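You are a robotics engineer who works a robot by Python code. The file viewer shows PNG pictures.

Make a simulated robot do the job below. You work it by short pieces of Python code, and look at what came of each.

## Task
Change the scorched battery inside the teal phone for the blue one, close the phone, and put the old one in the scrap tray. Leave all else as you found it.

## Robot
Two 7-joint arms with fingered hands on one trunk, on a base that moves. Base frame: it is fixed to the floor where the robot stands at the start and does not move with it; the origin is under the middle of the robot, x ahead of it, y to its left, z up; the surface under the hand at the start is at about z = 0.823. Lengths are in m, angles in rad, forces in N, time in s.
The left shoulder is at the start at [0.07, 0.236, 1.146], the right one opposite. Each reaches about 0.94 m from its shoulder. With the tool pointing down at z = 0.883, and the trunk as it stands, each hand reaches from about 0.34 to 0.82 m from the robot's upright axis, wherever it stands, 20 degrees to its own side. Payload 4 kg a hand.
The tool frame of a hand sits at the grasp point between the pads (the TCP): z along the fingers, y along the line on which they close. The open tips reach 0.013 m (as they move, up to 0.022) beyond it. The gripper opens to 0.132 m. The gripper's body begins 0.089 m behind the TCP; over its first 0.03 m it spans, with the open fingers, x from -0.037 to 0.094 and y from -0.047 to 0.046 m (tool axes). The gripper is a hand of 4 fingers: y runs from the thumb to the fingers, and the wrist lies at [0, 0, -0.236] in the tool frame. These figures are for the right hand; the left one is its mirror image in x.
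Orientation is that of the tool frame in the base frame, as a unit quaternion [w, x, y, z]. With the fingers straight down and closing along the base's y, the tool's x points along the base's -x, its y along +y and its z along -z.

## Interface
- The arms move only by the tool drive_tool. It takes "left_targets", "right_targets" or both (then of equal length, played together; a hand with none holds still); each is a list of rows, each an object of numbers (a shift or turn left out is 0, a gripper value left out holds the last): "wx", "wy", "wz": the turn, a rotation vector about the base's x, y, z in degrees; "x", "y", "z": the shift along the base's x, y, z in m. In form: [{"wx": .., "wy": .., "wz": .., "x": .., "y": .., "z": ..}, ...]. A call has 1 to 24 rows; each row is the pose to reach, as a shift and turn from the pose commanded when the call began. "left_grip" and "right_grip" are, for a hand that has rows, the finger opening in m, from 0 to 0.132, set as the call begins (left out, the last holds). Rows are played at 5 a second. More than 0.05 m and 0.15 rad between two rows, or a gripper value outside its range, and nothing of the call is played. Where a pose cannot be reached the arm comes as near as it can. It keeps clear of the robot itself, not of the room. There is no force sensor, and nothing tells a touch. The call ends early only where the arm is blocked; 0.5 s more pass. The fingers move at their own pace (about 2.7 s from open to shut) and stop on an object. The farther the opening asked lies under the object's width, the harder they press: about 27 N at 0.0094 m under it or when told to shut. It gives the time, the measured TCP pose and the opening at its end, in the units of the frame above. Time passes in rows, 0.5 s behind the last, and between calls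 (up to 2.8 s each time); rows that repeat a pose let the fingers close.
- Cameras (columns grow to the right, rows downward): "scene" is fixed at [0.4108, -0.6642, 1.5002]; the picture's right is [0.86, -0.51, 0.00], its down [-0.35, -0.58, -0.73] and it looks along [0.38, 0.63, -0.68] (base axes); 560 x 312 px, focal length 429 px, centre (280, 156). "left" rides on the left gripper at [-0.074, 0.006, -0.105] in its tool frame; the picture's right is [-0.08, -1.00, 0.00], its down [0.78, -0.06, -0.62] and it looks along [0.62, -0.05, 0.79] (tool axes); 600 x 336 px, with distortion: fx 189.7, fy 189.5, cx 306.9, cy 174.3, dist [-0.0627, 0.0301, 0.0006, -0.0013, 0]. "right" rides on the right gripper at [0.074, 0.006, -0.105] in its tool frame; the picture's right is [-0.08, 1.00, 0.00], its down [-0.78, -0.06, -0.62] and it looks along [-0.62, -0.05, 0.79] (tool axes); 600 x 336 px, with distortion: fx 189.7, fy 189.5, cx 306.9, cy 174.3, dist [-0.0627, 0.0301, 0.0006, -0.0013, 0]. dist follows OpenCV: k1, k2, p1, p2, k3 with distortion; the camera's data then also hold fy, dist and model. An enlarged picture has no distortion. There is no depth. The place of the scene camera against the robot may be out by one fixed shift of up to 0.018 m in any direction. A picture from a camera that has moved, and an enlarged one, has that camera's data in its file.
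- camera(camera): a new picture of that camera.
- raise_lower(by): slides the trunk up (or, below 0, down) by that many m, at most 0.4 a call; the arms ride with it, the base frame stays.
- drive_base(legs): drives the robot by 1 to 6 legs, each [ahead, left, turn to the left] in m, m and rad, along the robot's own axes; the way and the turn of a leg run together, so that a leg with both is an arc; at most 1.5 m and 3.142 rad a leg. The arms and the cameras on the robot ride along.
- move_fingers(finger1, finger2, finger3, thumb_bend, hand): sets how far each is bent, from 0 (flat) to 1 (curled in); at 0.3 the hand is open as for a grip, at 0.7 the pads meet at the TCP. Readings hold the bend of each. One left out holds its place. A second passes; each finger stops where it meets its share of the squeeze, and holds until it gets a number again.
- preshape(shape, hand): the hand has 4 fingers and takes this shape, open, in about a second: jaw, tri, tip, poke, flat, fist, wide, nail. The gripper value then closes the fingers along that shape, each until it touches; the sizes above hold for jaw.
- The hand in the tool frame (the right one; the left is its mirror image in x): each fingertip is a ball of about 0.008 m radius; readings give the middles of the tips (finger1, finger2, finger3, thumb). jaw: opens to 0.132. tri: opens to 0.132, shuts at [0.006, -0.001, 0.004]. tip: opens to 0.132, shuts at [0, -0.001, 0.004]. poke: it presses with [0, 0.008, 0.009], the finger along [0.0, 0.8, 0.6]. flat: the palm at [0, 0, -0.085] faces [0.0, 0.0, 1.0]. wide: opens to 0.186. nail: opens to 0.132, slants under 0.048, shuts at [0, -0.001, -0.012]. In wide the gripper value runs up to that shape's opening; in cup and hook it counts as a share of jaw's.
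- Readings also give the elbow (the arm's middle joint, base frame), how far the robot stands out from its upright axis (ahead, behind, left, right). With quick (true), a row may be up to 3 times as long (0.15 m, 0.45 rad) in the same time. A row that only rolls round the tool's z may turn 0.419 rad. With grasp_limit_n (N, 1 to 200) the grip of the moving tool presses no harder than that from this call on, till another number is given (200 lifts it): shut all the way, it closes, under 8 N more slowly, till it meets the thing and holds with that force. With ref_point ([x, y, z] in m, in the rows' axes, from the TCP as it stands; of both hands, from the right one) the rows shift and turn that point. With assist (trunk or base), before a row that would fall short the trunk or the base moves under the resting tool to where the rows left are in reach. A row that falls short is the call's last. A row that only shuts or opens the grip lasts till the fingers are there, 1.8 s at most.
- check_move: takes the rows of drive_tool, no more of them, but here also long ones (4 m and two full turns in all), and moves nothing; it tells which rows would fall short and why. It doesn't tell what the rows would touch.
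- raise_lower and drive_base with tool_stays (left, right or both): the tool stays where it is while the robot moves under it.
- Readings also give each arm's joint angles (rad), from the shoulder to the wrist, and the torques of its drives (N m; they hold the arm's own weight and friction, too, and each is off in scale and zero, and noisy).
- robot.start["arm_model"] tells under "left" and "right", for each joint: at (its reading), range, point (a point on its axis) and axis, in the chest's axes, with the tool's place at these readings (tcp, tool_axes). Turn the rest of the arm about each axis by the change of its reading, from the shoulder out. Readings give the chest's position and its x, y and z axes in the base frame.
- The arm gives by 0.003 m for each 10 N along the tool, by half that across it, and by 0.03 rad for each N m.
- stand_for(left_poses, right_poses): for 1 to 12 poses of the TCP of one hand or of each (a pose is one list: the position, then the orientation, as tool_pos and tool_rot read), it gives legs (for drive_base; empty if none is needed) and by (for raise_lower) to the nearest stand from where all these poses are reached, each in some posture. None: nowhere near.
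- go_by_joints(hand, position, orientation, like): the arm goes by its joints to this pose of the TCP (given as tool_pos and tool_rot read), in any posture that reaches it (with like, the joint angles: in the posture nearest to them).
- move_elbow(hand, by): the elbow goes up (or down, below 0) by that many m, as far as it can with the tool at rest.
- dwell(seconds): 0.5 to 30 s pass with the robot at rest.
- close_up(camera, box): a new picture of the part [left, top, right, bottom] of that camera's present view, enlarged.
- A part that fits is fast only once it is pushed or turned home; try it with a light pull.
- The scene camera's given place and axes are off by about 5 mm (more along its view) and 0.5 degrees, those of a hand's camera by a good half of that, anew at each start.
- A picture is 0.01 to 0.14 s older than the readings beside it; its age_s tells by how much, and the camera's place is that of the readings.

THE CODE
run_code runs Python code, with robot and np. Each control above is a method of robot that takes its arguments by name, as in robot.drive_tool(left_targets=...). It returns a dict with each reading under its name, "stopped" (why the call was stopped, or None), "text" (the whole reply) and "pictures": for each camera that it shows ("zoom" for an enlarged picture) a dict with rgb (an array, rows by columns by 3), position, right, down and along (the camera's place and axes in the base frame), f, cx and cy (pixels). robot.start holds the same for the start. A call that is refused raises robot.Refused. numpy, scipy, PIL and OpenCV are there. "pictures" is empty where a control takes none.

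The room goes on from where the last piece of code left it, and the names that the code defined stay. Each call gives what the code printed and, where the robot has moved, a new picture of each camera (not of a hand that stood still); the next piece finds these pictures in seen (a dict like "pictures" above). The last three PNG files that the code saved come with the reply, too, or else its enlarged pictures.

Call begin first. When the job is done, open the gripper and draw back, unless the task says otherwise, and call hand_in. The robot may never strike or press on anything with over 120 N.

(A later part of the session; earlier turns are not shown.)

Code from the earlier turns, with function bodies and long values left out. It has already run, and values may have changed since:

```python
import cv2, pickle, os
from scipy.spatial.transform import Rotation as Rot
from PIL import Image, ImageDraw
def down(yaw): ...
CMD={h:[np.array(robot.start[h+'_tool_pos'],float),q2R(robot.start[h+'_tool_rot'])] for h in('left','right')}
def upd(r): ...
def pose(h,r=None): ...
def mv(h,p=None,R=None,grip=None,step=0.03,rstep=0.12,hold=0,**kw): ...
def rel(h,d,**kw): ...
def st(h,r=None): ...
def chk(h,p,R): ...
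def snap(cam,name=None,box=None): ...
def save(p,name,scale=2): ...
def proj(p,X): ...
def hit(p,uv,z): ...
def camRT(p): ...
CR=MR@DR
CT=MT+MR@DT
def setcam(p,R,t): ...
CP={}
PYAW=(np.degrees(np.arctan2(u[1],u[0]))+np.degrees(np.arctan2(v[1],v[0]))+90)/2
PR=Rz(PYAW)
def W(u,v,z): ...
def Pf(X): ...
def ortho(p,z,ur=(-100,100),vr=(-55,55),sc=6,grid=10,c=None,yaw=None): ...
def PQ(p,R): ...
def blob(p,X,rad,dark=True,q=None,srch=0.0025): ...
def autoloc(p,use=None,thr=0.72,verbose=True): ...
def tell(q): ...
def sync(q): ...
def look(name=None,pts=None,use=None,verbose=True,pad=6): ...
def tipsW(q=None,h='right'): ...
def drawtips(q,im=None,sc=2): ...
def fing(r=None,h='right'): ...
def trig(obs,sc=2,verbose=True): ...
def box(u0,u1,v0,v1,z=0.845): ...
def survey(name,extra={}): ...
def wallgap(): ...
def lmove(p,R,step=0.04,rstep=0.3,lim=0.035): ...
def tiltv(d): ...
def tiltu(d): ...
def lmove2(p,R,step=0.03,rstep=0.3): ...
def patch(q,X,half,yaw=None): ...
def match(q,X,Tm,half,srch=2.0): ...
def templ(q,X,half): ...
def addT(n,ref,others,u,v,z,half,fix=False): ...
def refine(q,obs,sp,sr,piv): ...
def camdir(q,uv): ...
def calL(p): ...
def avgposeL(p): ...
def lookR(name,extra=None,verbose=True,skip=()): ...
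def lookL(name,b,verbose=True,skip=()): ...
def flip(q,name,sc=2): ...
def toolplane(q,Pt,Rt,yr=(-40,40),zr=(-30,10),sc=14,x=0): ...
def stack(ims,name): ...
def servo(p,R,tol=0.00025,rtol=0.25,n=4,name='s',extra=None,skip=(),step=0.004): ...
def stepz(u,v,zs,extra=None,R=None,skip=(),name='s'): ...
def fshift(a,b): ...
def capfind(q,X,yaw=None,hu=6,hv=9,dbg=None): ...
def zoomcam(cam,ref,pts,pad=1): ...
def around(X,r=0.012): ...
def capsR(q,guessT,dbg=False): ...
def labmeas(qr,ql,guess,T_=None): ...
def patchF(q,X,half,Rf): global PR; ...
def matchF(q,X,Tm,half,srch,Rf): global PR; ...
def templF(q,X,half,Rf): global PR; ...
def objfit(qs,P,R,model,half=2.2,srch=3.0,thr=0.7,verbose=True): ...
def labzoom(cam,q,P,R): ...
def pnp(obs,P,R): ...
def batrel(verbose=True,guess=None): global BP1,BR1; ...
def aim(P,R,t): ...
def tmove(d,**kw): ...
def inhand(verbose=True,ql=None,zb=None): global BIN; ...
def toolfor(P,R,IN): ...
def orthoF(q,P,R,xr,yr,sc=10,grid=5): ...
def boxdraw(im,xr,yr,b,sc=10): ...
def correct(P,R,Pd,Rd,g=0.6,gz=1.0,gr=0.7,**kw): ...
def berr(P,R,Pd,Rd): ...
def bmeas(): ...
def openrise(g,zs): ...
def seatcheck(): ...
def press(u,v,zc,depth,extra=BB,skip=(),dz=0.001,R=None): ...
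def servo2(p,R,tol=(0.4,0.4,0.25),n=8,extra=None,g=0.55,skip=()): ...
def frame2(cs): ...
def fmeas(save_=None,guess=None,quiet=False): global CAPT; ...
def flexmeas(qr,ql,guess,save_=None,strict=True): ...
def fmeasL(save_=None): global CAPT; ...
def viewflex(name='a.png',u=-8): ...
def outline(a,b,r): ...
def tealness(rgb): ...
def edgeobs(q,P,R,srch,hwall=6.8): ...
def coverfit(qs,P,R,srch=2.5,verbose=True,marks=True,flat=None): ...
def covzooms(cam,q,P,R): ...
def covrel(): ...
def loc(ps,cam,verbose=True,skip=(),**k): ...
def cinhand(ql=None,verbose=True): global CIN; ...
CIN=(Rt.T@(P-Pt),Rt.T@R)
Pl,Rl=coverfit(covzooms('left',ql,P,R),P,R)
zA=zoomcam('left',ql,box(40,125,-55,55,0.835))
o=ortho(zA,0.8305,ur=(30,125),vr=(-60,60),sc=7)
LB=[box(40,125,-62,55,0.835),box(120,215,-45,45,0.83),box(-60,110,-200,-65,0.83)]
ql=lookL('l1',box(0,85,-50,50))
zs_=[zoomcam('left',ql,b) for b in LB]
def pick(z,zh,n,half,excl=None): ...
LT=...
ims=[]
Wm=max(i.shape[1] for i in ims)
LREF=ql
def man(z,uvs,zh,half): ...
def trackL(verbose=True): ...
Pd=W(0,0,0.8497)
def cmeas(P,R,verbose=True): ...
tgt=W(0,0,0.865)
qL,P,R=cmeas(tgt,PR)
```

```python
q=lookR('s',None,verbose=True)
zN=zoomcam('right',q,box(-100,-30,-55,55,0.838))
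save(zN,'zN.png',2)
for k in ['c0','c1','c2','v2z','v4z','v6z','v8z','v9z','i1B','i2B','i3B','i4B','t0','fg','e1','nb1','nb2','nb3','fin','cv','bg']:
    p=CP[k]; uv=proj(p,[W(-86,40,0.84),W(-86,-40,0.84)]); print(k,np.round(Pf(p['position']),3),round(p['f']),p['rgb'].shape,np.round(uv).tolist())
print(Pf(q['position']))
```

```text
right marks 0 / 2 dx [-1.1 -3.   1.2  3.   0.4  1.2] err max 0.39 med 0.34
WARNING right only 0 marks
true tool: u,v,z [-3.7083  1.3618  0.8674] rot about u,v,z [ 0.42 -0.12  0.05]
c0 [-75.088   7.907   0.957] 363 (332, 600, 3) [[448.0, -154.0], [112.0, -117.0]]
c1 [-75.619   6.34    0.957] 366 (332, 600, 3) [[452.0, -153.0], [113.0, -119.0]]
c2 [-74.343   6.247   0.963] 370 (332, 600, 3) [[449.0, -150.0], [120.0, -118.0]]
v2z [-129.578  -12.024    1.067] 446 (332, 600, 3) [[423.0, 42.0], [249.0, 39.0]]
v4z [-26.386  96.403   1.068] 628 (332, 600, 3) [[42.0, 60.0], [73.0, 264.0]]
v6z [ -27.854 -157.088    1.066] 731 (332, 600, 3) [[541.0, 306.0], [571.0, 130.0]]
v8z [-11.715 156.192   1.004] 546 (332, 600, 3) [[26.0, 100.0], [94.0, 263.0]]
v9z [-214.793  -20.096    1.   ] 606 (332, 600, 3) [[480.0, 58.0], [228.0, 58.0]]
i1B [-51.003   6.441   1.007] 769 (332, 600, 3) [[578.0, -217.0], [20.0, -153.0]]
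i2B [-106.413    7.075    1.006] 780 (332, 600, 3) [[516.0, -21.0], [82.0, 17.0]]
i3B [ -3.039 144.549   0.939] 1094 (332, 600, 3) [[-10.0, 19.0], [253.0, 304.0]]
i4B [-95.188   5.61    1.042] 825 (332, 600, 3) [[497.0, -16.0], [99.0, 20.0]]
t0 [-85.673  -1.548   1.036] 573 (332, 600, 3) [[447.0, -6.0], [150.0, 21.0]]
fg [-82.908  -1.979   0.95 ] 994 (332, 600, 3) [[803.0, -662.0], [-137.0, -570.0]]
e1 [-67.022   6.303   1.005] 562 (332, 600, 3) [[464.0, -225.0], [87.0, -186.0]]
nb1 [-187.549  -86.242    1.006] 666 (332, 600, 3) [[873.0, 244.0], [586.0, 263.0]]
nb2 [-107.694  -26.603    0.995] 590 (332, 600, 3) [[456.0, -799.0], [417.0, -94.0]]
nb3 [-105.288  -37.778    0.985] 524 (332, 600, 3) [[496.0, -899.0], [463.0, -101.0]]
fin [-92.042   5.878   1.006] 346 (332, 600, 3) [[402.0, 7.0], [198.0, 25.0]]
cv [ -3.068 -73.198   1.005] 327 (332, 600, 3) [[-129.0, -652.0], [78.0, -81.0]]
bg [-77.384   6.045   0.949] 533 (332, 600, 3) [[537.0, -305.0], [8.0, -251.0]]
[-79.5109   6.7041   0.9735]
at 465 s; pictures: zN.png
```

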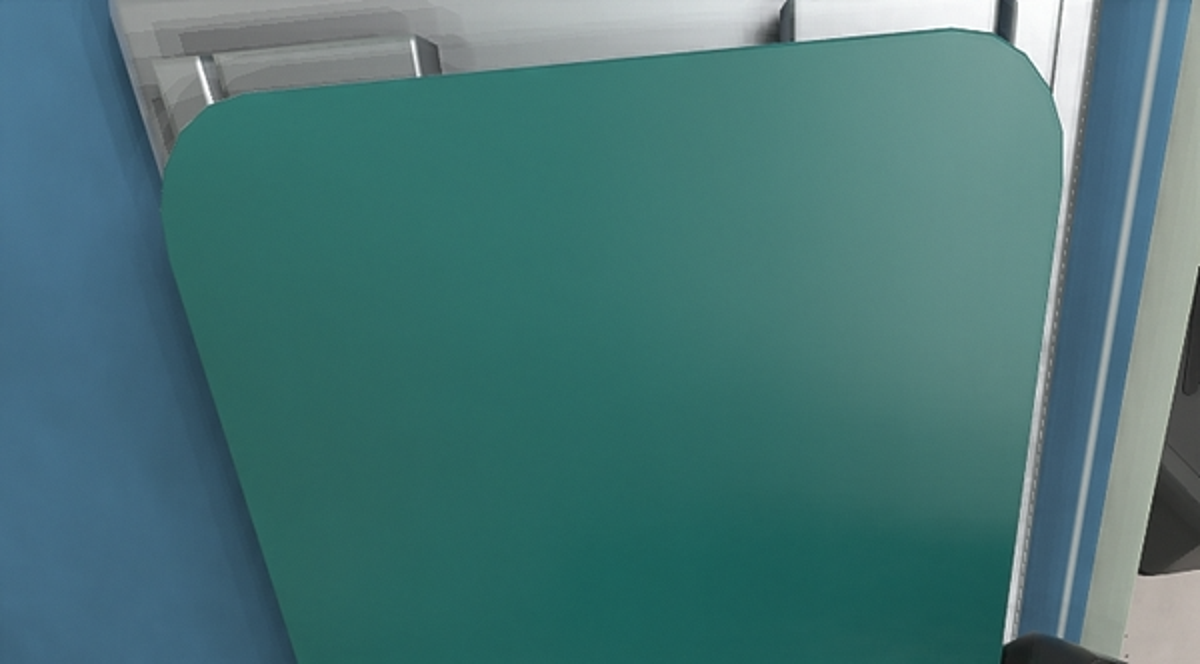

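```python
Pt,Rt=P-(R@CIN[1].T)@CIN[0],R@CIN[1].T   # tool pose from the left camera's cover fit
print('tool from cover',Pf(Pt))
qR=setcam(zN,Rt@CR,Pt+Rt@CT)
print(Pf(qR['position']))
ims=[np.array(ortho(p,0.8417,ur=(-100,-55),vr=(-55,55),sc=8,grid=5)) for p in [CP['i2B'],CP['i4B'],qR]]
Image.fromarray(np.hstack(ims)).save('cmp.png')
```

```text
tool from cover [-0.2088  0.6557  0.8665]
[-76.3761   5.7259   0.9723]
at 465 s; pictures: cmp.png
```

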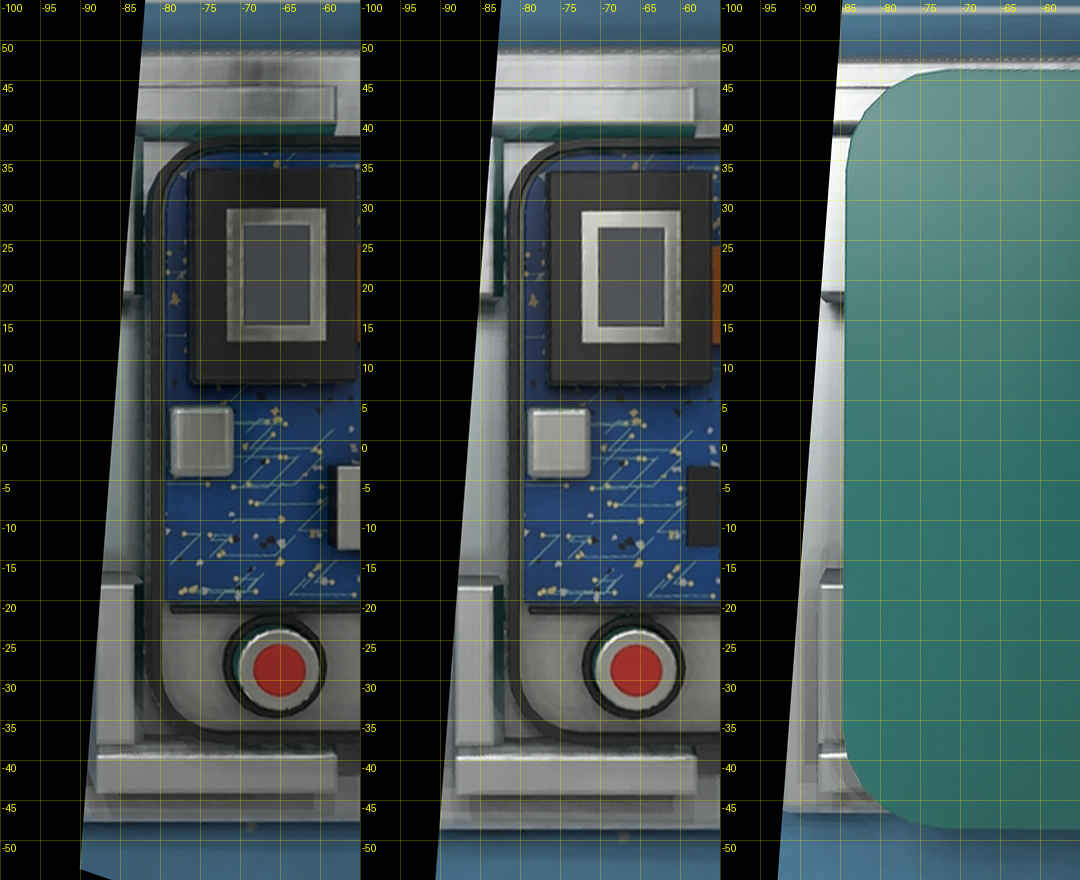

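```python
def nearcmp(P,R,name='cmp.png'):
    Pt,Rt=P-(R@CIN[1].T)@CIN[0],R@CIN[1].T
    ref=setcam(snap('right'),Rt@CR,Pt+Rt@CT)
    z=zoomcam('right',ref,box(-100,-50,-55,55,0.84))
    ims=[np.array(ortho(p,0.8417,ur=(-95,-65),vr=(-50,50),sc=10,grid=0)) for p in [CP['i2B'],z]]
    # edge profiles: the bracket's outer face (along u) and the bright lines (along v)
    out=[]
    for im in ims:
        g=im.astype(float).mean(2); t=im[...,1].astype(float)-im[...,0]
        pu=g[(50+22)*10:(50+36)*10].mean(0); pv=g[:,int(8.0*10):int(10.5*10)].mean(1); out.append((pu,pv,t[(50+0)*10:(50+25)*10].mean(0)))
    Image.fromarray(np.hstack(ims)).save(name)
    return z,out
Pb=P+PR@np.array([-0.0003,0,0])+[0,0,-0.0002]
correct(Pb,R,W(0,0,0.854),PR,g=0.8,gz=0.95,gr=0.8)
st('right')
qL,P,R=cmeas(W(0,0,0.8545),PR)
berr(P,R,Pd,PR)
z,out=nearcmp(P,R)
np.set_printoptions(linewidth=200)
for pu,pv,t in out: print(np.round(pu[55:130:2]).astype(int))
print(np.round(out[1][2][100:140]).astype(int))
```

```text
right t 466.4 pos [ 0.5705 -0.0443  0.8551] err mm [-0.2 -0.3  1.7] rot err [0.52 0.15 0.14] gap 0.0729 q [1.894, -0.014, -2.138, 1.78, -0.951, 0.209, 0.272] tq [12.99, 4.33, 7.82, -1.71, 0.2, -0.07, -0.01]
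  trackL 25 dx [ 0.11 -0.14 -0.03  0.3   0.01  0.01] err max 0.20 med 0.02
  cover edges 83 marks 2 med mm 0.08 u,v,z [  0.13   0.16 854.5 ] rot [ 0.03 -0.31 -0.03]
  err mm [0.13 0.16 4.8 ] deg [ 0.03 -0.31 -0.03] [12.99, 4.33, 7.82, -1.71]
[  0   0   0   0   5  21  36  54  93 122 133 133 130 129 129 129 129 128 127 128 129 129 129 128 128 129 128 127 124 113 111  82  35  37  37  34  33  44]
[112 113 112 110 109 109 110  96 111 129 135 146 147 148 148 140 139 139 126 125 115 113 110 109 107 107 106 105  92  92  83  87  87  86  86  86  86  85]
[ 4  4  4  4  4  4  4  4  4  4  5  9 18 31 44 54 59 61 61 61 61 61 61 61 61 61 61 61 61 61 61 61 61 61 61 61 61 61 61 61]
at 466 s; pictures: scene, right, cmp.png
```

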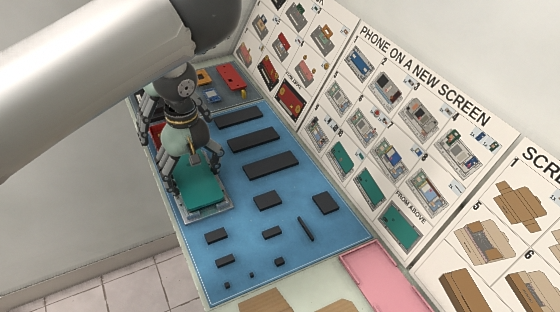

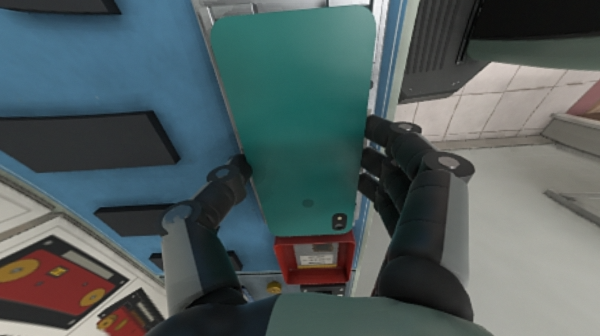

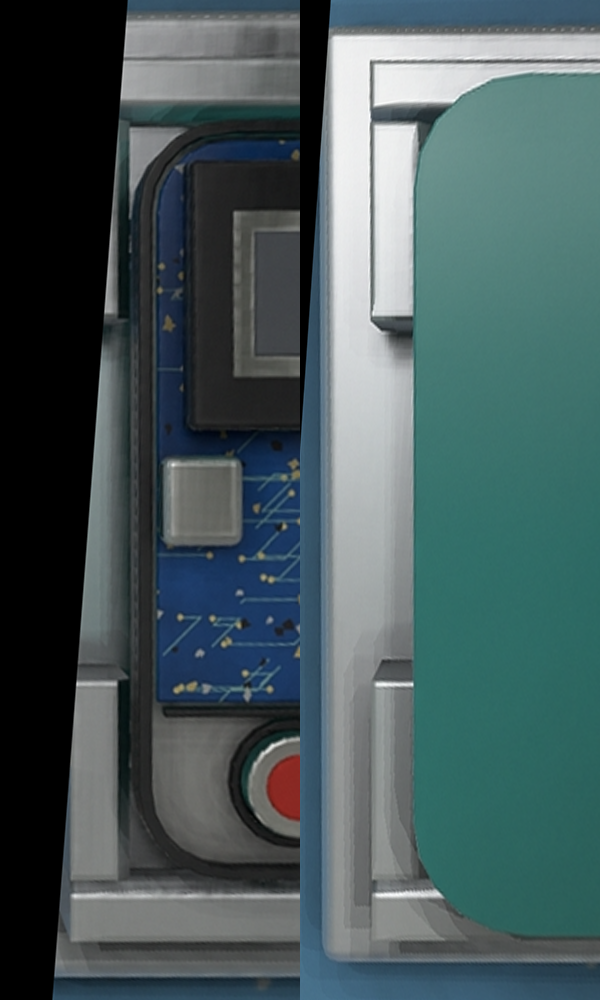

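```python
def cstep(dz,du=0,dv=0,w=(0,0,0)):
    global P,R,qL
    pc,Rc=CMD['right']; d=PR@np.array([du,dv,dz])*1e-3
    r=mv('right',pc+d,Rot.from_rotvec(PR@np.radians(w)).as_matrix()@Rc,step=0.001,hold=1)
    qL,P,R=cmeas(P+d,R,verbose=False); print('cmd z %.2f'%(CMD['right'][0][2]*1e3),'read z %.2f'%(pose('right')[0][2]*1e3),end=''); e,er=berr(P,R,Pd,PR)
    return e,er
e,er=cstep(-2.0,0,-0.1,(0,0.1,0))
e,er=cstep(-1.0,-0.4*(e[0]-0.1),-0.4*e[1])
z,out=nearcmp(P,R)
```

```text
cmd z 851.41 read z 851.70  err mm [0.52 0.54 2.48] deg [-0.01 -0.28  0.24] [12.39, 4.58, 7.33, -0.23]
cmd z 850.41 read z 851.60  err mm [0.23 0.56 1.3 ] deg [-0.08 -0.46  0.19] [11.88, 4.7, 7.19, -1.37]
at 468 s; pictures: scene, right, cmp.png
```

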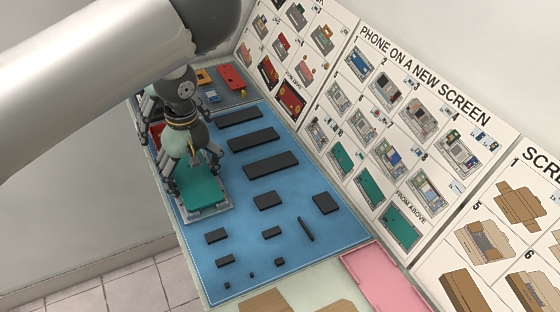

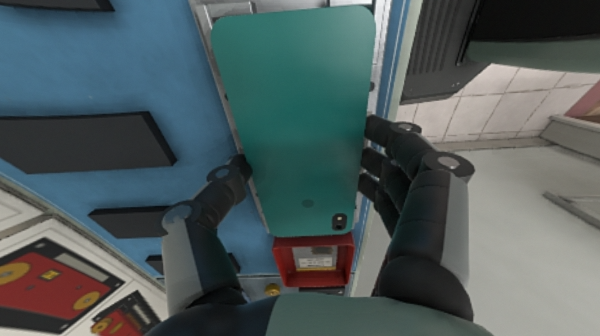

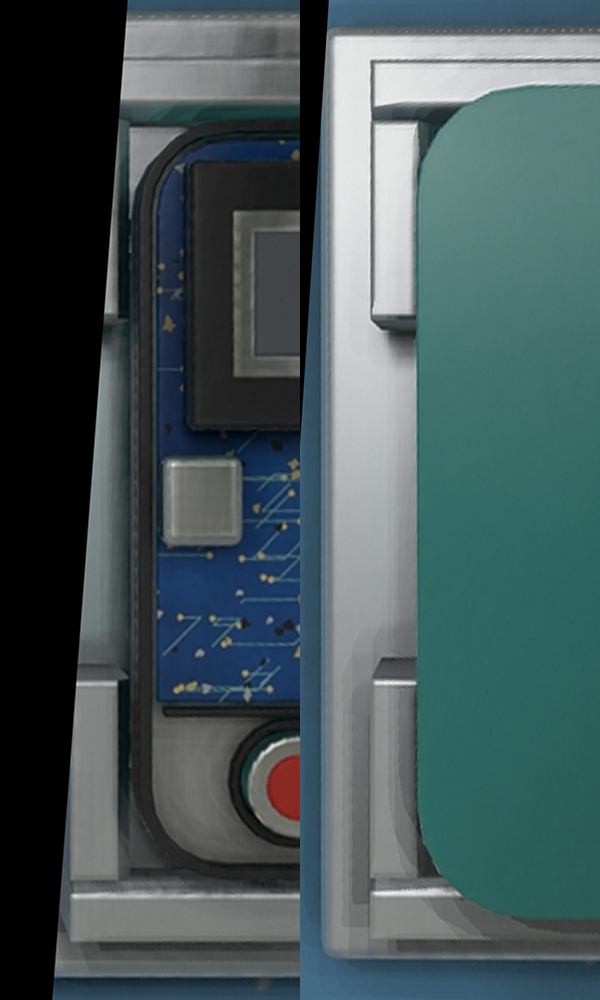

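```python
e,er=cstep(0.2,-0.1,-0.45,(0,0.15,-0.12))
for i in range(3):
    if abs(e[1])<0.25 and abs(e[0]-0.1)<0.3 and abs(er[2])<0.12: break
    e,er=cstep(0.0,-0.5*(e[0]-0.1),-0.6*e[1],(0,0,-0.5*er[2]))
z,out=nearcmp(P,R)
```

```text
cmd z 850.61 read z 851.30  err mm [0.23 0.03 1.31] deg [ 0.12  0.1  -0.14] [12.24, 4.52, 7.54, -1.49]
cmd z 850.61 read z 851.20  err mm [0.58 0.02 1.43] deg [ 0.29  0.12 -0.29] [12.42, 4.1, 7.24, -1.12]
cmd z 850.61 read z 852.40  err mm [ 0.07 -0.56  2.32] deg [ 0.24  0.14 -0.14] [11.69, 3.49, 7.36, -1.7]
cmd z 850.61 read z 852.40  err mm [ 0.32 -0.33  1.88] deg [0.34 0.39 0.22] [12.14, 3.55, 6.88, -1.24]
at 470 s; pictures: scene, cmp.png
```

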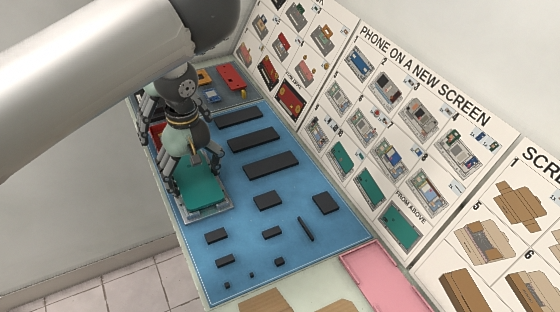

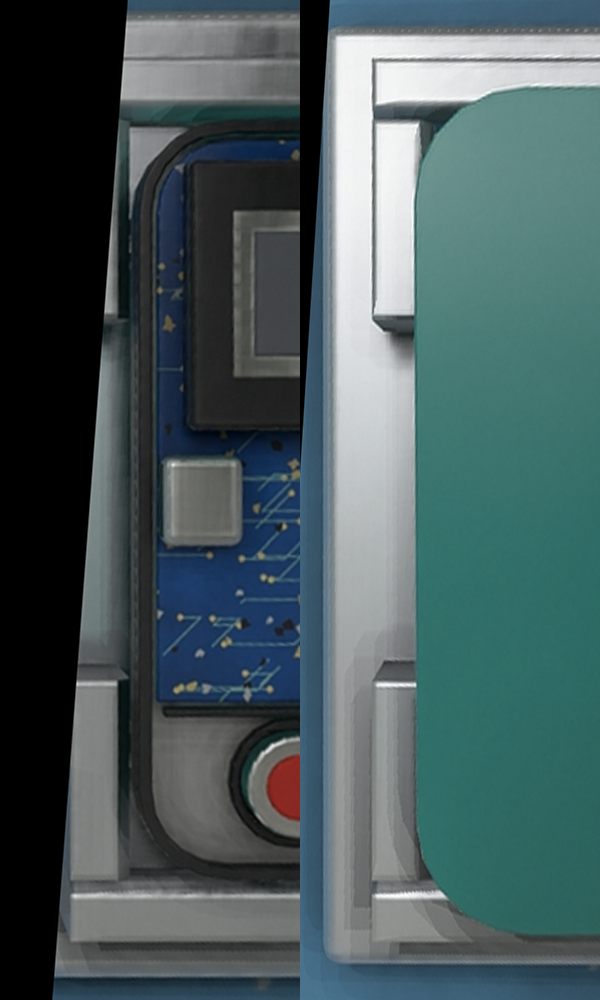

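```python
e,er=cstep(-1.0,0,0.1,(-0.1,-0.1,-0.05))
e,er=cstep(-1.0,-0.3*(e[0]-0.15),-0.3*e[1])
e,er=cstep(-0.8,-0.3*(e[0]-0.15),-0.3*e[1])
z,out=nearcmp(P,R)
zE=zoomcam('left',qL,box(60,92,-48,48,0.845)); save(zE,'zE.png',2)
```

```text
cmd z 849.61 read z 850.20  err mm [0.48 0.05 0.95] deg [-0.33  0.19  0.14] [12.6, 4.61, 6.88, -2.08]
cmd z 848.61 read z 849.20  err mm [ 0.06 -0.06 -0.03] deg [-0.29 -0.07  0.09] [11.91, 5.87, 7.08, -1.13]
cmd z 847.81 read z 849.30  err mm [0.27 0.05 0.13] deg [-0.11 -0.12  0.11] [11.99, 4.13, 7.41, -0.66]
at 472 s; pictures: scene, cmp.png, zE.png
```

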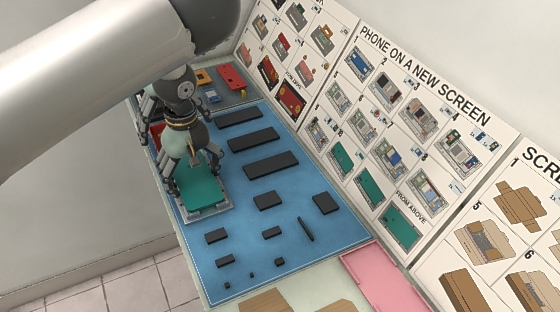

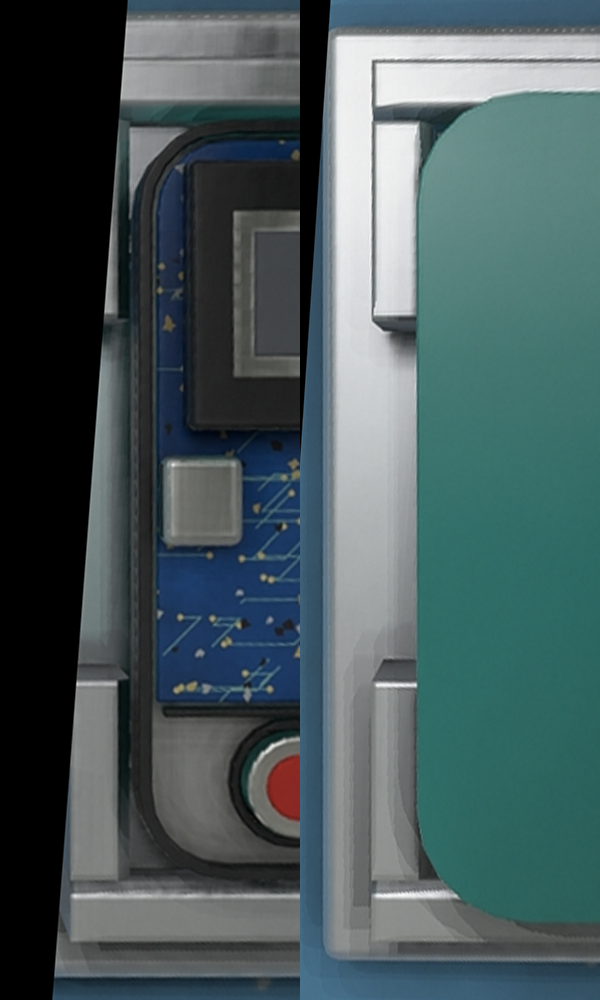

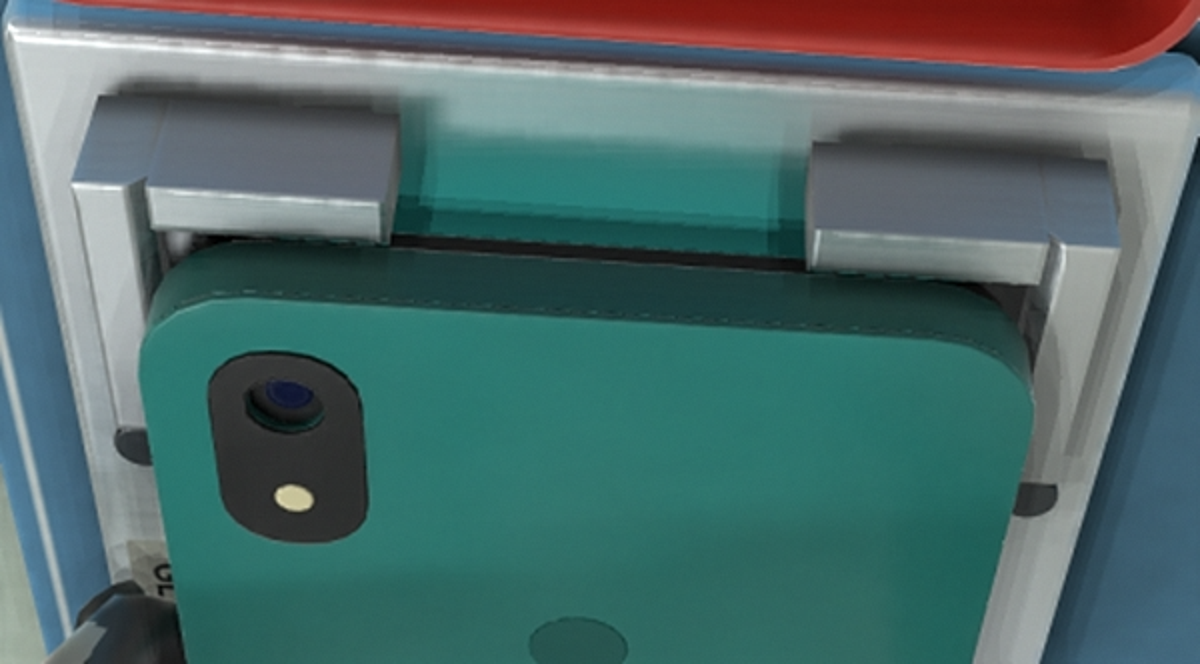

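```python
for i in range(3): e,er=cstep(-1.0)
e,er=cstep(3.2)
```

```text
cmd z 846.81 read z 849.10  err mm [0.03 0.12 0.26] deg [-0.15 -0.1   0.15] [11.37, 3.68, 6.25, -2.06]
cmd z 845.81 read z 848.80  err mm [0.39 0.08 0.37] deg [-0.1  -0.12  0.11] [11.19, 3.75, 5.28, -0.87]
cmd z 844.81 read z 849.30  err mm [0.35 0.09 0.4 ] deg [-0.12 -0.09  0.11] [10.42, 3.34, 4.92, -0.26]
cmd z 848.01 read z 849.70  err mm [0.24 0.1  0.31] deg [-0.05 -0.2   0.16] [11.44, 3.74, 5.59, -0.34]
at 475 s; pictures: scene, 2421_zoom.png, 2423_zoom.png, 2425_zoom.png
```

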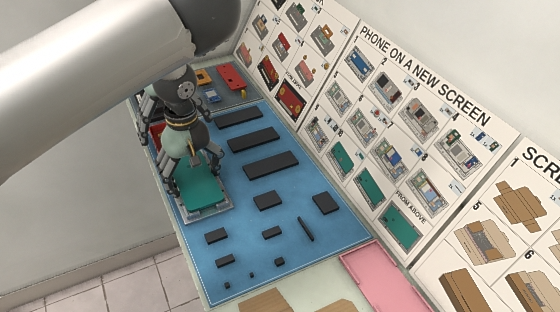

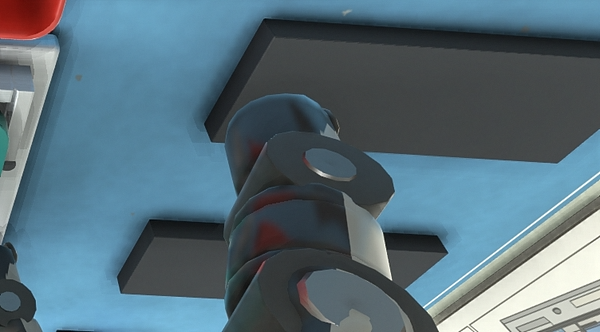

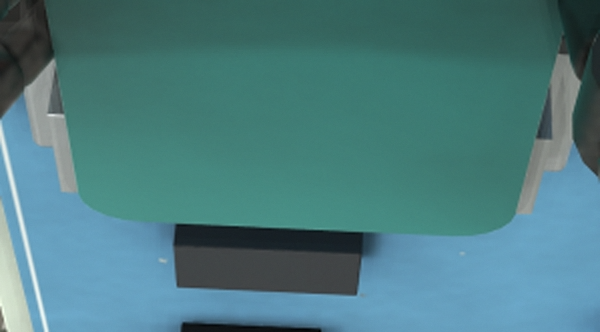

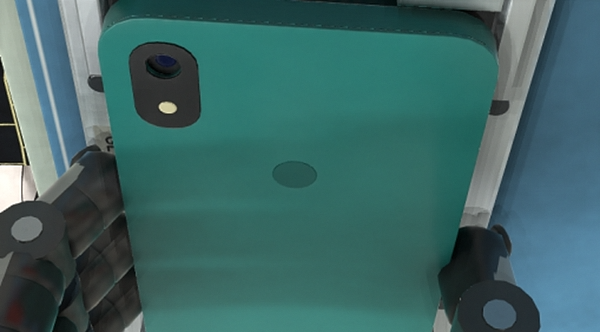

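```python
r=mv('right',None,None,grip=0.098,hold=6); st('right',r); fing(r)
qL,P,R=cmeas(P,R)
r=rel('right',[0,0,0.012],step=0.004)
r=mv('right',W(-15,0,0.90),down(PYAW),step=0.012,hold=1)
qL,P,R=cmeas(P,R)
CREF0=[zoomcam('left',LREF,box(60,92,-48,48,0.845)),zoomcam('left',LREF,box(-90,-50,-48,48,0.845))]
q=look('cl0')
Pr,Rr=coverfit(covzooms('right',q,P,R),P,R)
Ps,Rs=coverfit(covzooms('right',q,P,R)+covzooms('left',qL,P,R),P,R)
```

```text
right t 477.4 pos [ 0.5714 -0.0461  0.848 ] err mm [ 0.4 -1.4 -0. ] rot err [0.27 0.17 0.02] gap 0.0961 q [1.881, -0.021, -2.145, 1.773, -0.955, 0.199, 0.272] tq [11.99, 4.82, 6.37, -0.82, 0.08, -0.12, 0.03]
gap 0.0961 bend [0.41, 0.4, 0.4, 0.42] tips [[23.3, 56.3, 5.8], [0.3, 57.3, 5.8], [-23.4, 56.4, 6.1], [1.2, -57.6, 4.0]]
  trackL 26 dx [ 0.09 -0.05 -0.01  0.33 -0.04 -0.05] err max 0.58 med 0.03
  cover edges 84 marks 2 med mm 0.06 u,v,z [  0.28   0.13 850.09] rot [-0.06 -0.17  0.13]
  trackL 25 dx [-0.   -0.09 -0.01 -0.07  0.03  0.02] err max 0.18 med 0.03
  cover edges 84 marks 2 med mm 0.05 u,v,z [  0.34   0.12 850.15] rot [ 0.01 -0.15  0.14]
['sFa 0.74', 'sFb 0.77', 'sNa 0.75', 'sNb 0.66', 'k1 0.88']
loc: dx mm [-0.47  0.68 -0.04] dr mrad [ 0.5 -0.3 -0.1] px 0.23
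true tool: u,v,z [-15.7967  -0.853    0.9012] rot about u,v,z [ 0.01 -0.01 -0.06]
  cover edges 76 marks 2 med mm 0.03 u,v,z [ -0.62   0.16 850.26] rot [-0.04  0.02  0.12]
  cover edges 160 marks 4 med mm 0.10 u,v,z [ -0.28   0.15 849.82] rot [-0.09 -0.09  0.13]
at 480 s; pictures: scene, right, 2463_zoom.png, 2465_zoom.png, 2467_zoom.png
```

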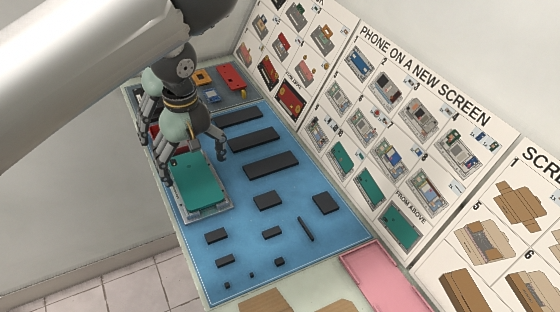

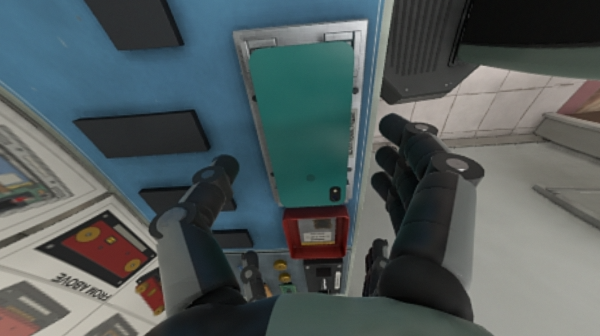

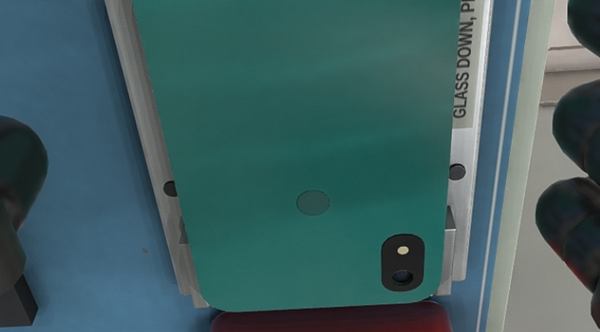

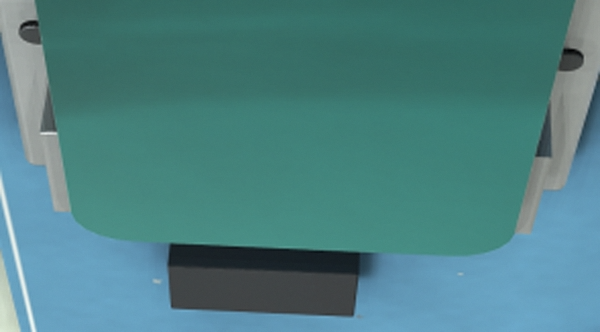

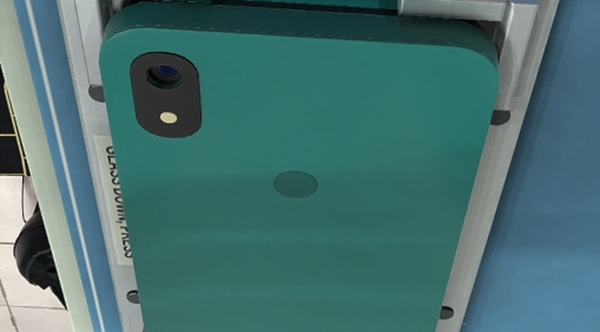

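```python
r=upd(robot.preshape(shape='poke',hand='right')); fing(r)
r=mv('right',W(0,-1,0.872),down(PYAW),step=0.008,hold=1); st('right',r)
def pz(zs,meas=True):
    global P,R,qL
    for zz in zs:
        p=CMD['right'][0].copy(); p[2]=zz
        r=mv('right',p,step=0.001,hold=1); t='cmd %.1f read %.1f lag %.1f tq %s'%(zz*1e3,pose('right')[0][2]*1e3,(pose('right')[0][2]-zz)*1e3,r['right_joint torques'][:4])
        if meas:
            try:
                qL,P,R=cmeas(P,R,verbose=False); t+=' cover %s %s'%(np.round(PR.T@(P-Pd)*1e3,2),np.round(Rot.from_matrix(PR.T@R).as_rotvec(degrees=True),2))
            except RuntimeError as ex: t+=' '+str(ex)
        print(t)
        if r.get('stopped'): break
pz([0.867,0.865,0.863,0.861,0.859,0.857])
fing()
```

```text
gap 0.0001 bend [0.8, 0.8, 0.81, 0.34] tips [[23.3, 8.5, -29.4], [-0.1, 9.9, -31.0], [-23.7, 9.9, -31.5], [0.5, 4.7, 3.5]]
right t 482.4 pos [ 0.5746 -0.0457  0.873 ] err mm [ 1.1 -0.7  1. ] rot err [0.25 0.07 0.04] gap 0.0001 q [1.927, 0.005, -2.114, 1.801, -0.965, 0.227, 0.286] tq [12.53, 6.1, 7.35, -1.64, 0.23, -0.31, -0.01]
cmd 867.0 read 867.0 lag 0.0 tq [12.62, 3.86, 7.01, -0.74] cover [0.22 0.12 0.4 ] [ 0.1  -0.11  0.14]
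cmd 865.0 read 865.8 lag 0.8 tq [12.04, 5.51, 7.29, -1.0] cover [0.27 0.08 0.42] [ 0.19 -0.11  0.15]
cmd 863.0 read 864.5 lag 1.5 tq [11.94, 5.46, 6.68, -0.76] cover [0.21 0.12 0.35] [-0.02 -0.17  0.16]
cmd 861.0 read 864.4 lag 3.4 tq [10.47, 2.16, 6.39, 0.05] cover [0.15 0.13 0.31] [-0.17 -0.19  0.16]
cmd 859.0 read 864.2 lag 5.2 tq [9.26, 1.45, 5.24, -0.26] cover [0.33 0.11 0.24] [-0.31 -0.33  0.15]
cmd 857.0 read 864.1 lag 7.1 tq [9.3, 2.52, 3.69, 0.49] cover [0.18 0.1  0.3 ] [-0.36 -0.19  0.14]
gap 0.0001 bend [0.81, 0.81, 0.8, 0.34] tips [[23.0, 11.0, -32.5], [-0.1, 11.4, -32.6], [-23.6, 10.6, -32.9], [-0.3, 0.9, 3.1]]
at 488 s; pictures: scene, right, 2532_zoom.png, 2534_zoom.png, 2536_zoom.png
```

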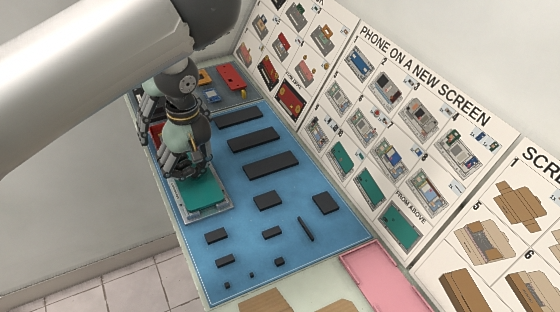

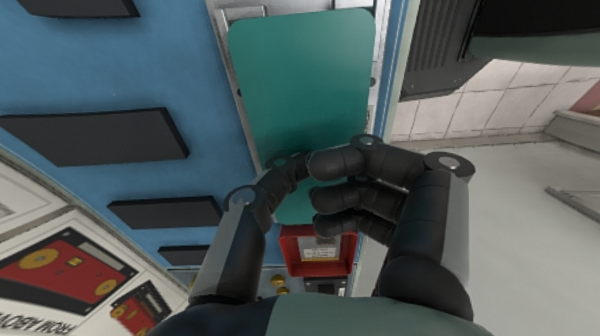

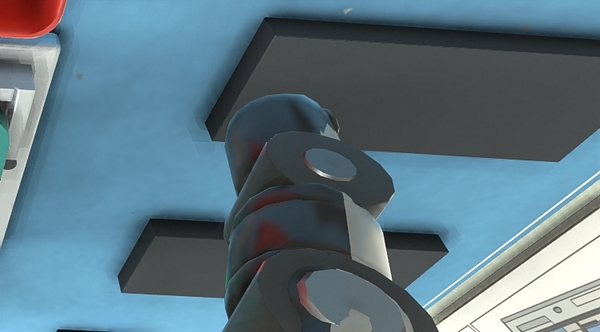

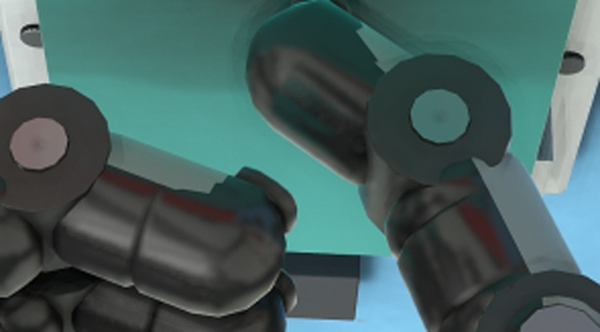

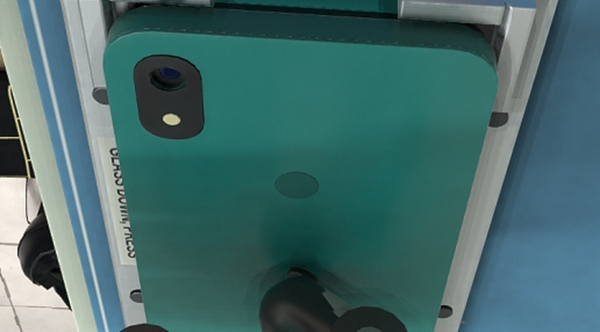

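```python
r=mv('right',W(0,-1,0.872),step=0.004)
r=mv('right',W(-15,0,0.90),down(PYAW),step=0.012,hold=1)
qL,P,R=cmeas(P,R)
q=look('cl1')
Pr,Rr=coverfit(covzooms('right',q,P,R),P,R)
Ps,Rs=coverfit(covzooms('right',q,P,R)+covzooms('left',qL,P,R),P,R)
print('baseline')
for ks in (['v2z'],['v4z'],['v6z'],['v8z'],['v9z'],['c0'],['c1'],['v2z','v4z','v6z','v8z','v9z']):
    try:
        print(ks,end=''); coverfit([CP[k] for k in ks],Pd,PR)
    except Exception as ex: print(ex)
```

```text
trackL 25 dx [-0.   -0.25  0.1  -0.05 -0.11  0.01] err max 0.17 med 0.02
  cover edges 85 marks 2 med mm 0.04 u,v,z [  0.49   0.09 850.18] rot [-0.07 -0.12  0.11]
['sFa 0.72', 'sFb 0.42', 'sNa 0.70', 'sNb 0.49', 'k1 0.87']
loc: dx mm [-0.31 -0.48  0.27] dr mrad [-0.6 -0.9  0.2] px 0.16
true tool: u,v,z [-15.188   -0.0654   0.9015] rot about u,v,z [ 0.2  -0.39 -0.1 ]
  cover edges 46 marks 0 med mm 0.04 u,v,z [ -1.14   0.37 850.79] rot [ 0.63 -0.    0.25]
  cover edges 130 marks 2 med mm 0.14 u,v,z [ -0.18   0.16 849.81] rot [-0.05 -0.06  0.08]
baseline
['v2z']  cover edges 74 marks 2 med mm 0.07 u,v,z [  0.56  -0.07 849.37] rot [0.76 0.63 0.07]
['v4z']  cover edges 58 marks 2 med mm 0.05 u,v,z [ -0.01  -0.04 849.54] rot [-0.14 -0.24  0.07]
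['v6z']  cover edges 58 marks 2 med mm 0.03 u,v,z [ -0.03   0.43 849.55] rot [-0.4  -0.1  -0.16]
['v8z']  cover edges 58 marks 2 med mm 0.08 u,v,z [ -0.02   0.1  849.82] rot [ 0.08 -0.2   0.23]
['v9z']  cover edges 74 marks 2 med mm 0.05 u,v,z [ -0.58   0.09 850.12] rot [0.04 0.6  0.05]
['c0']  cover edges 64 marks 2 med mm 0.06 u,v,z [ -0.87  -0.01 850.11] rot [-0.05  0.32 -0.  ]
['c1']  cover edges 60 marks 2 med mm 0.08 u,v,z [ -0.57   0.07 849.89] rot [-0.23  0.19 -0.05]
['v2z', 'v4z', 'v6z', 'v8z', 'v9z']  cover edges 322 marks 10 med mm 0.09 u,v,z [  0.08   0.04 849.7 ] rot [ 0.03  0.11 -0.01]
at 491 s; pictures: scene, right, 2559_zoom.png, 2561_zoom.png, 2563_zoom.png
```

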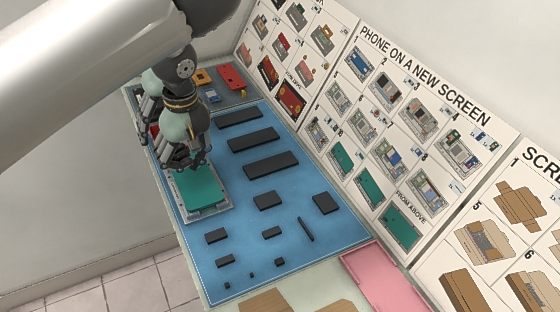

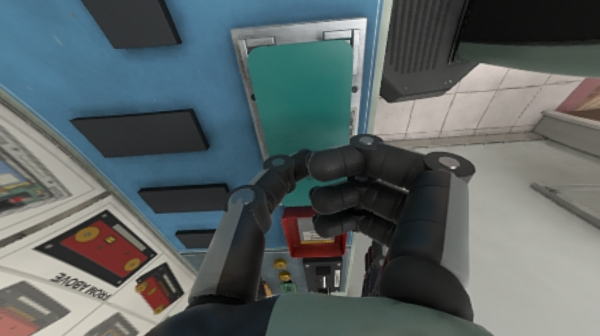

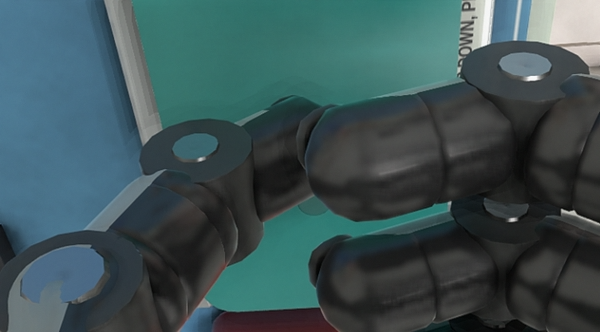

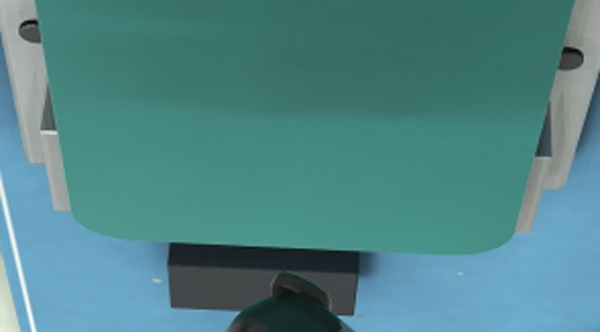

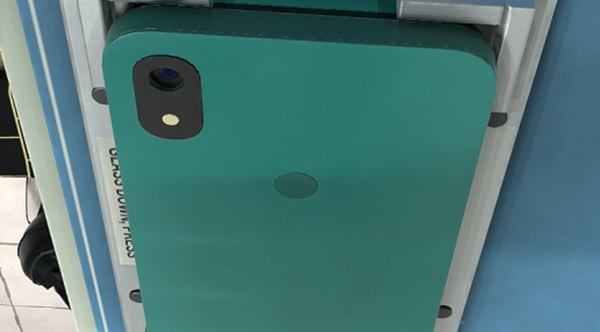

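```python
for u in (-55,48):
    print('u',u, chk('right',W(u,-1,0.857),down(PYAW))['text'][:60])
    r=mv('right',W(u,-1,0.874),down(PYAW),step=0.012,hold=1)
    r=mv('right',W(u,-1,0.867),step=0.002,hold=1)
    pz([0.863,0.859,0.856],meas=False)
    r=mv('right',hold=2)
    r=mv('right',W(u,-1,0.876),step=0.004)
r=mv('right',W(0,-1,0.874),down(PYAW),step=0.012,hold=1)
r=mv('right',W(0,-1,0.867),step=0.002,hold=1)
pz([0.862,0.858,0.8545],meas=False)
r=mv('right',hold=2)
r=mv('right',W(0,-1,0.876),step=0.004)
r=mv('right',W(-15,0,0.90),down(PYAW),step=0.012,hold=1)
r=upd(robot.preshape(shape='jaw',hand='right')); fing(r)
qL,P,R=cmeas(P,R)
q=look('cl2')
Ps,Rs=coverfit(covzooms('right',q,P,R)+covzooms('left',qL,P,R),P,R)
```

```text
every row is in reach
right fingertips at the last pose, as now bent (base frame): [[0.556, -0.122, 0.891], [0.558, -0.099, 0.891], [0.56, -0.076, 0.892], [0.57, -0.1, 0.854]]
u -55 every row is in reach
right fingertips at the last pose, as 
cmd 863.0 read 865.5 lag 2.5 tq [12.56, 2.49, 7.37, -0.1]
cmd 859.0 read 862.7 lag 3.7 tq [9.21, 1.29, 4.79, 0.69]
cmd 856.0 read 862.9 lag 6.9 tq [7.99, 0.86, 3.89, 0.84]
every row is in reach
right fingertips at the last pose, as now bent (base frame): [[0.565, -0.02, 0.891], [0.567, 0.003, 0.891], [0.569, 0.026, 0.892], [0.579, 0.003, 0.854]]
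u 48 every row is in reach
right fingertips at the last pose, as 
cmd 863.0 read 864.5 lag 1.5 tq [11.25, 4.07, 7.32, -2.1]
cmd 859.0 read 863.0 lag 4.0 tq [9.5, 2.35, 5.76, 0.44]
cmd 856.0 read 863.7 lag 7.7 tq [7.59, 0.16, 4.45, 1.09]
cmd 862.0 read 864.2 lag 2.2 tq [11.33, 3.81, 6.34, -0.08]
cmd 858.0 read 862.1 lag 4.1 tq [8.68, 0.89, 5.34, 0.54]
cmd 854.5 read 864.2 lag 9.7 tq [6.99, 0.31, 3.65, 1.87]
gap 0.1317 bend [0.31, 0.31, 0.31, 0.31] tips [[22.9, 72.3, 5.2], [-0.7, 72.4, 6.1], [-23.2, 71.9, 6.8], [-0.4, -72.0, 5.9]]
  trackL 25 dx [ 0.14 -0.09  0.05  0.24 -0.04  0.08] err max 0.26 med 0.04
  cover edges 85 marks 2 med mm 0.04 u,v,z [  0.51   0.07 850.18] rot [ 0.04 -0.12  0.11]
['sFa 0.74', 'sFb 0.76', 'sNa 0.78', 'sNb 0.67', 'k1 0.88']
loc: dx mm [-0.69 -0.35 -0.33] dr mrad [-0.4 -0.5 -0.8] px 0.34
true tool: u,v,z [-15.0431   0.0027   0.9011] rot about u,v,z [ 0.27 -0.41 -0.06]
  cover edges 161 marks 4 med mm 0.11 u,v,z [ -0.22   0.1  849.82] rot [-0.11 -0.07  0.13]
at 520 s; pictures: scene, right, 2605_zoom.png, 2607_zoom.png, 2609_zoom.png
```

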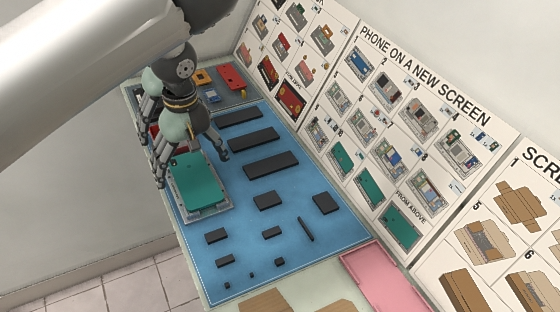

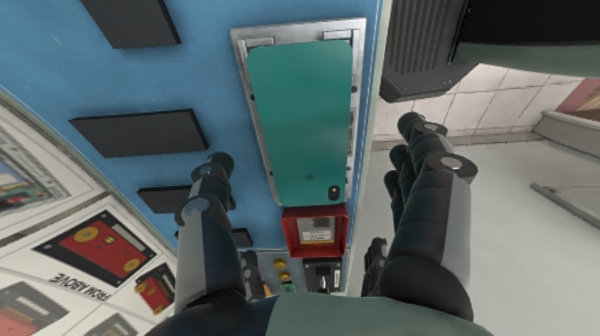

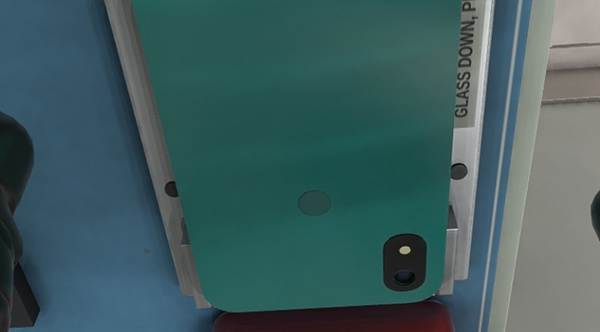

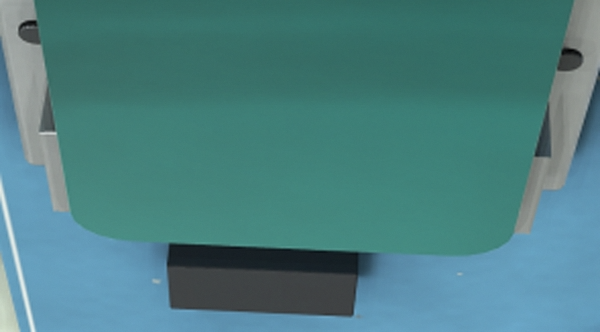

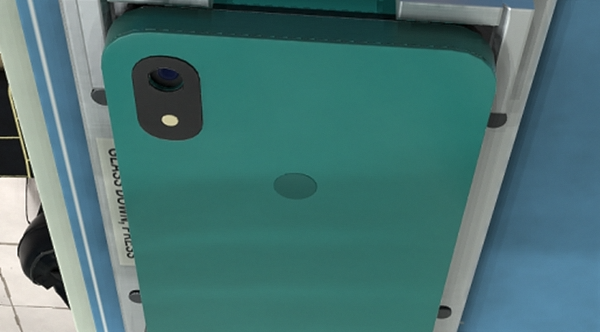

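```python
r=mv('right',W(0,0.5,0.868),down(PYAW),grip=0.098,step=0.01,hold=3)
r=mv('right',W(0,0.5,0.8495),step=0.003,hold=1); st('right',r)
r=mv('right',grip=0.06,hold=12,grasp_limit_n=2); st('right',r); fing(r)
r=mv('right',hold=8); st('right',r); fing(r)
qL,P,R=cmeas(P,R)
```

```text
right t 523.7 pos [ 0.5716 -0.0461  0.8499] err mm [-0.4 -1.3  0.4] rot err [0.5  0.3  0.04] gap 0.0981 q [1.88, -0.007, -2.147, 1.782, -0.941, 0.188, 0.278] tq [12.82, 4.95, 8.12, -1.07, 0.21, -0.15, 0.02]
right t 527.1 pos [ 0.5712 -0.046   0.85  ] err mm [-0.8 -1.2  0.5] rot err [0.5  0.3  0.04] gap 0.0773 q [1.88, -0.007, -2.147, 1.782, -0.941, 0.188, 0.278] tq [13.55, 4.85, 7.2, -1.64, -0.07, -0.79, 0.08]
gap 0.0773 bend [0.47, 0.47, 0.47, 0.46] tips [[22.9, 44.4, 4.5], [-0.3, 45.2, 4.9], [-23.7, 44.7, 5.8], [0.5, -51.8, 3.7]]
right t 529.1 pos [ 0.5712 -0.046   0.85  ] err mm [-0.8 -1.2  0.5] rot err [0.5  0.3  0.04] gap 0.0773 q [1.88, -0.007, -2.147, 1.782, -0.941, 0.188, 0.278] tq [12.92, 5.15, 7.15, -1.82, -0.09, -0.87, -0.04]
gap 0.0773 bend [0.47, 0.47, 0.47, 0.46] tips [[22.9, 44.4, 4.5], [-0.3, 45.2, 4.9], [-23.7, 44.7, 5.8], [0.5, -51.8, 3.7]]
  trackL 26 dx [-0.   -0.04  0.01  0.1  -0.18  0.02] err max 0.84 med 0.03
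  cover edges 84 marks 2 med mm 0.06 u,v,z [  0.31   0.1  850.12] rot [-0.02 -0.16  0.14]
at 532 s; pictures: scene, right, 2620_zoom.png, 2622_zoom.png, 2624_zoom.png
```

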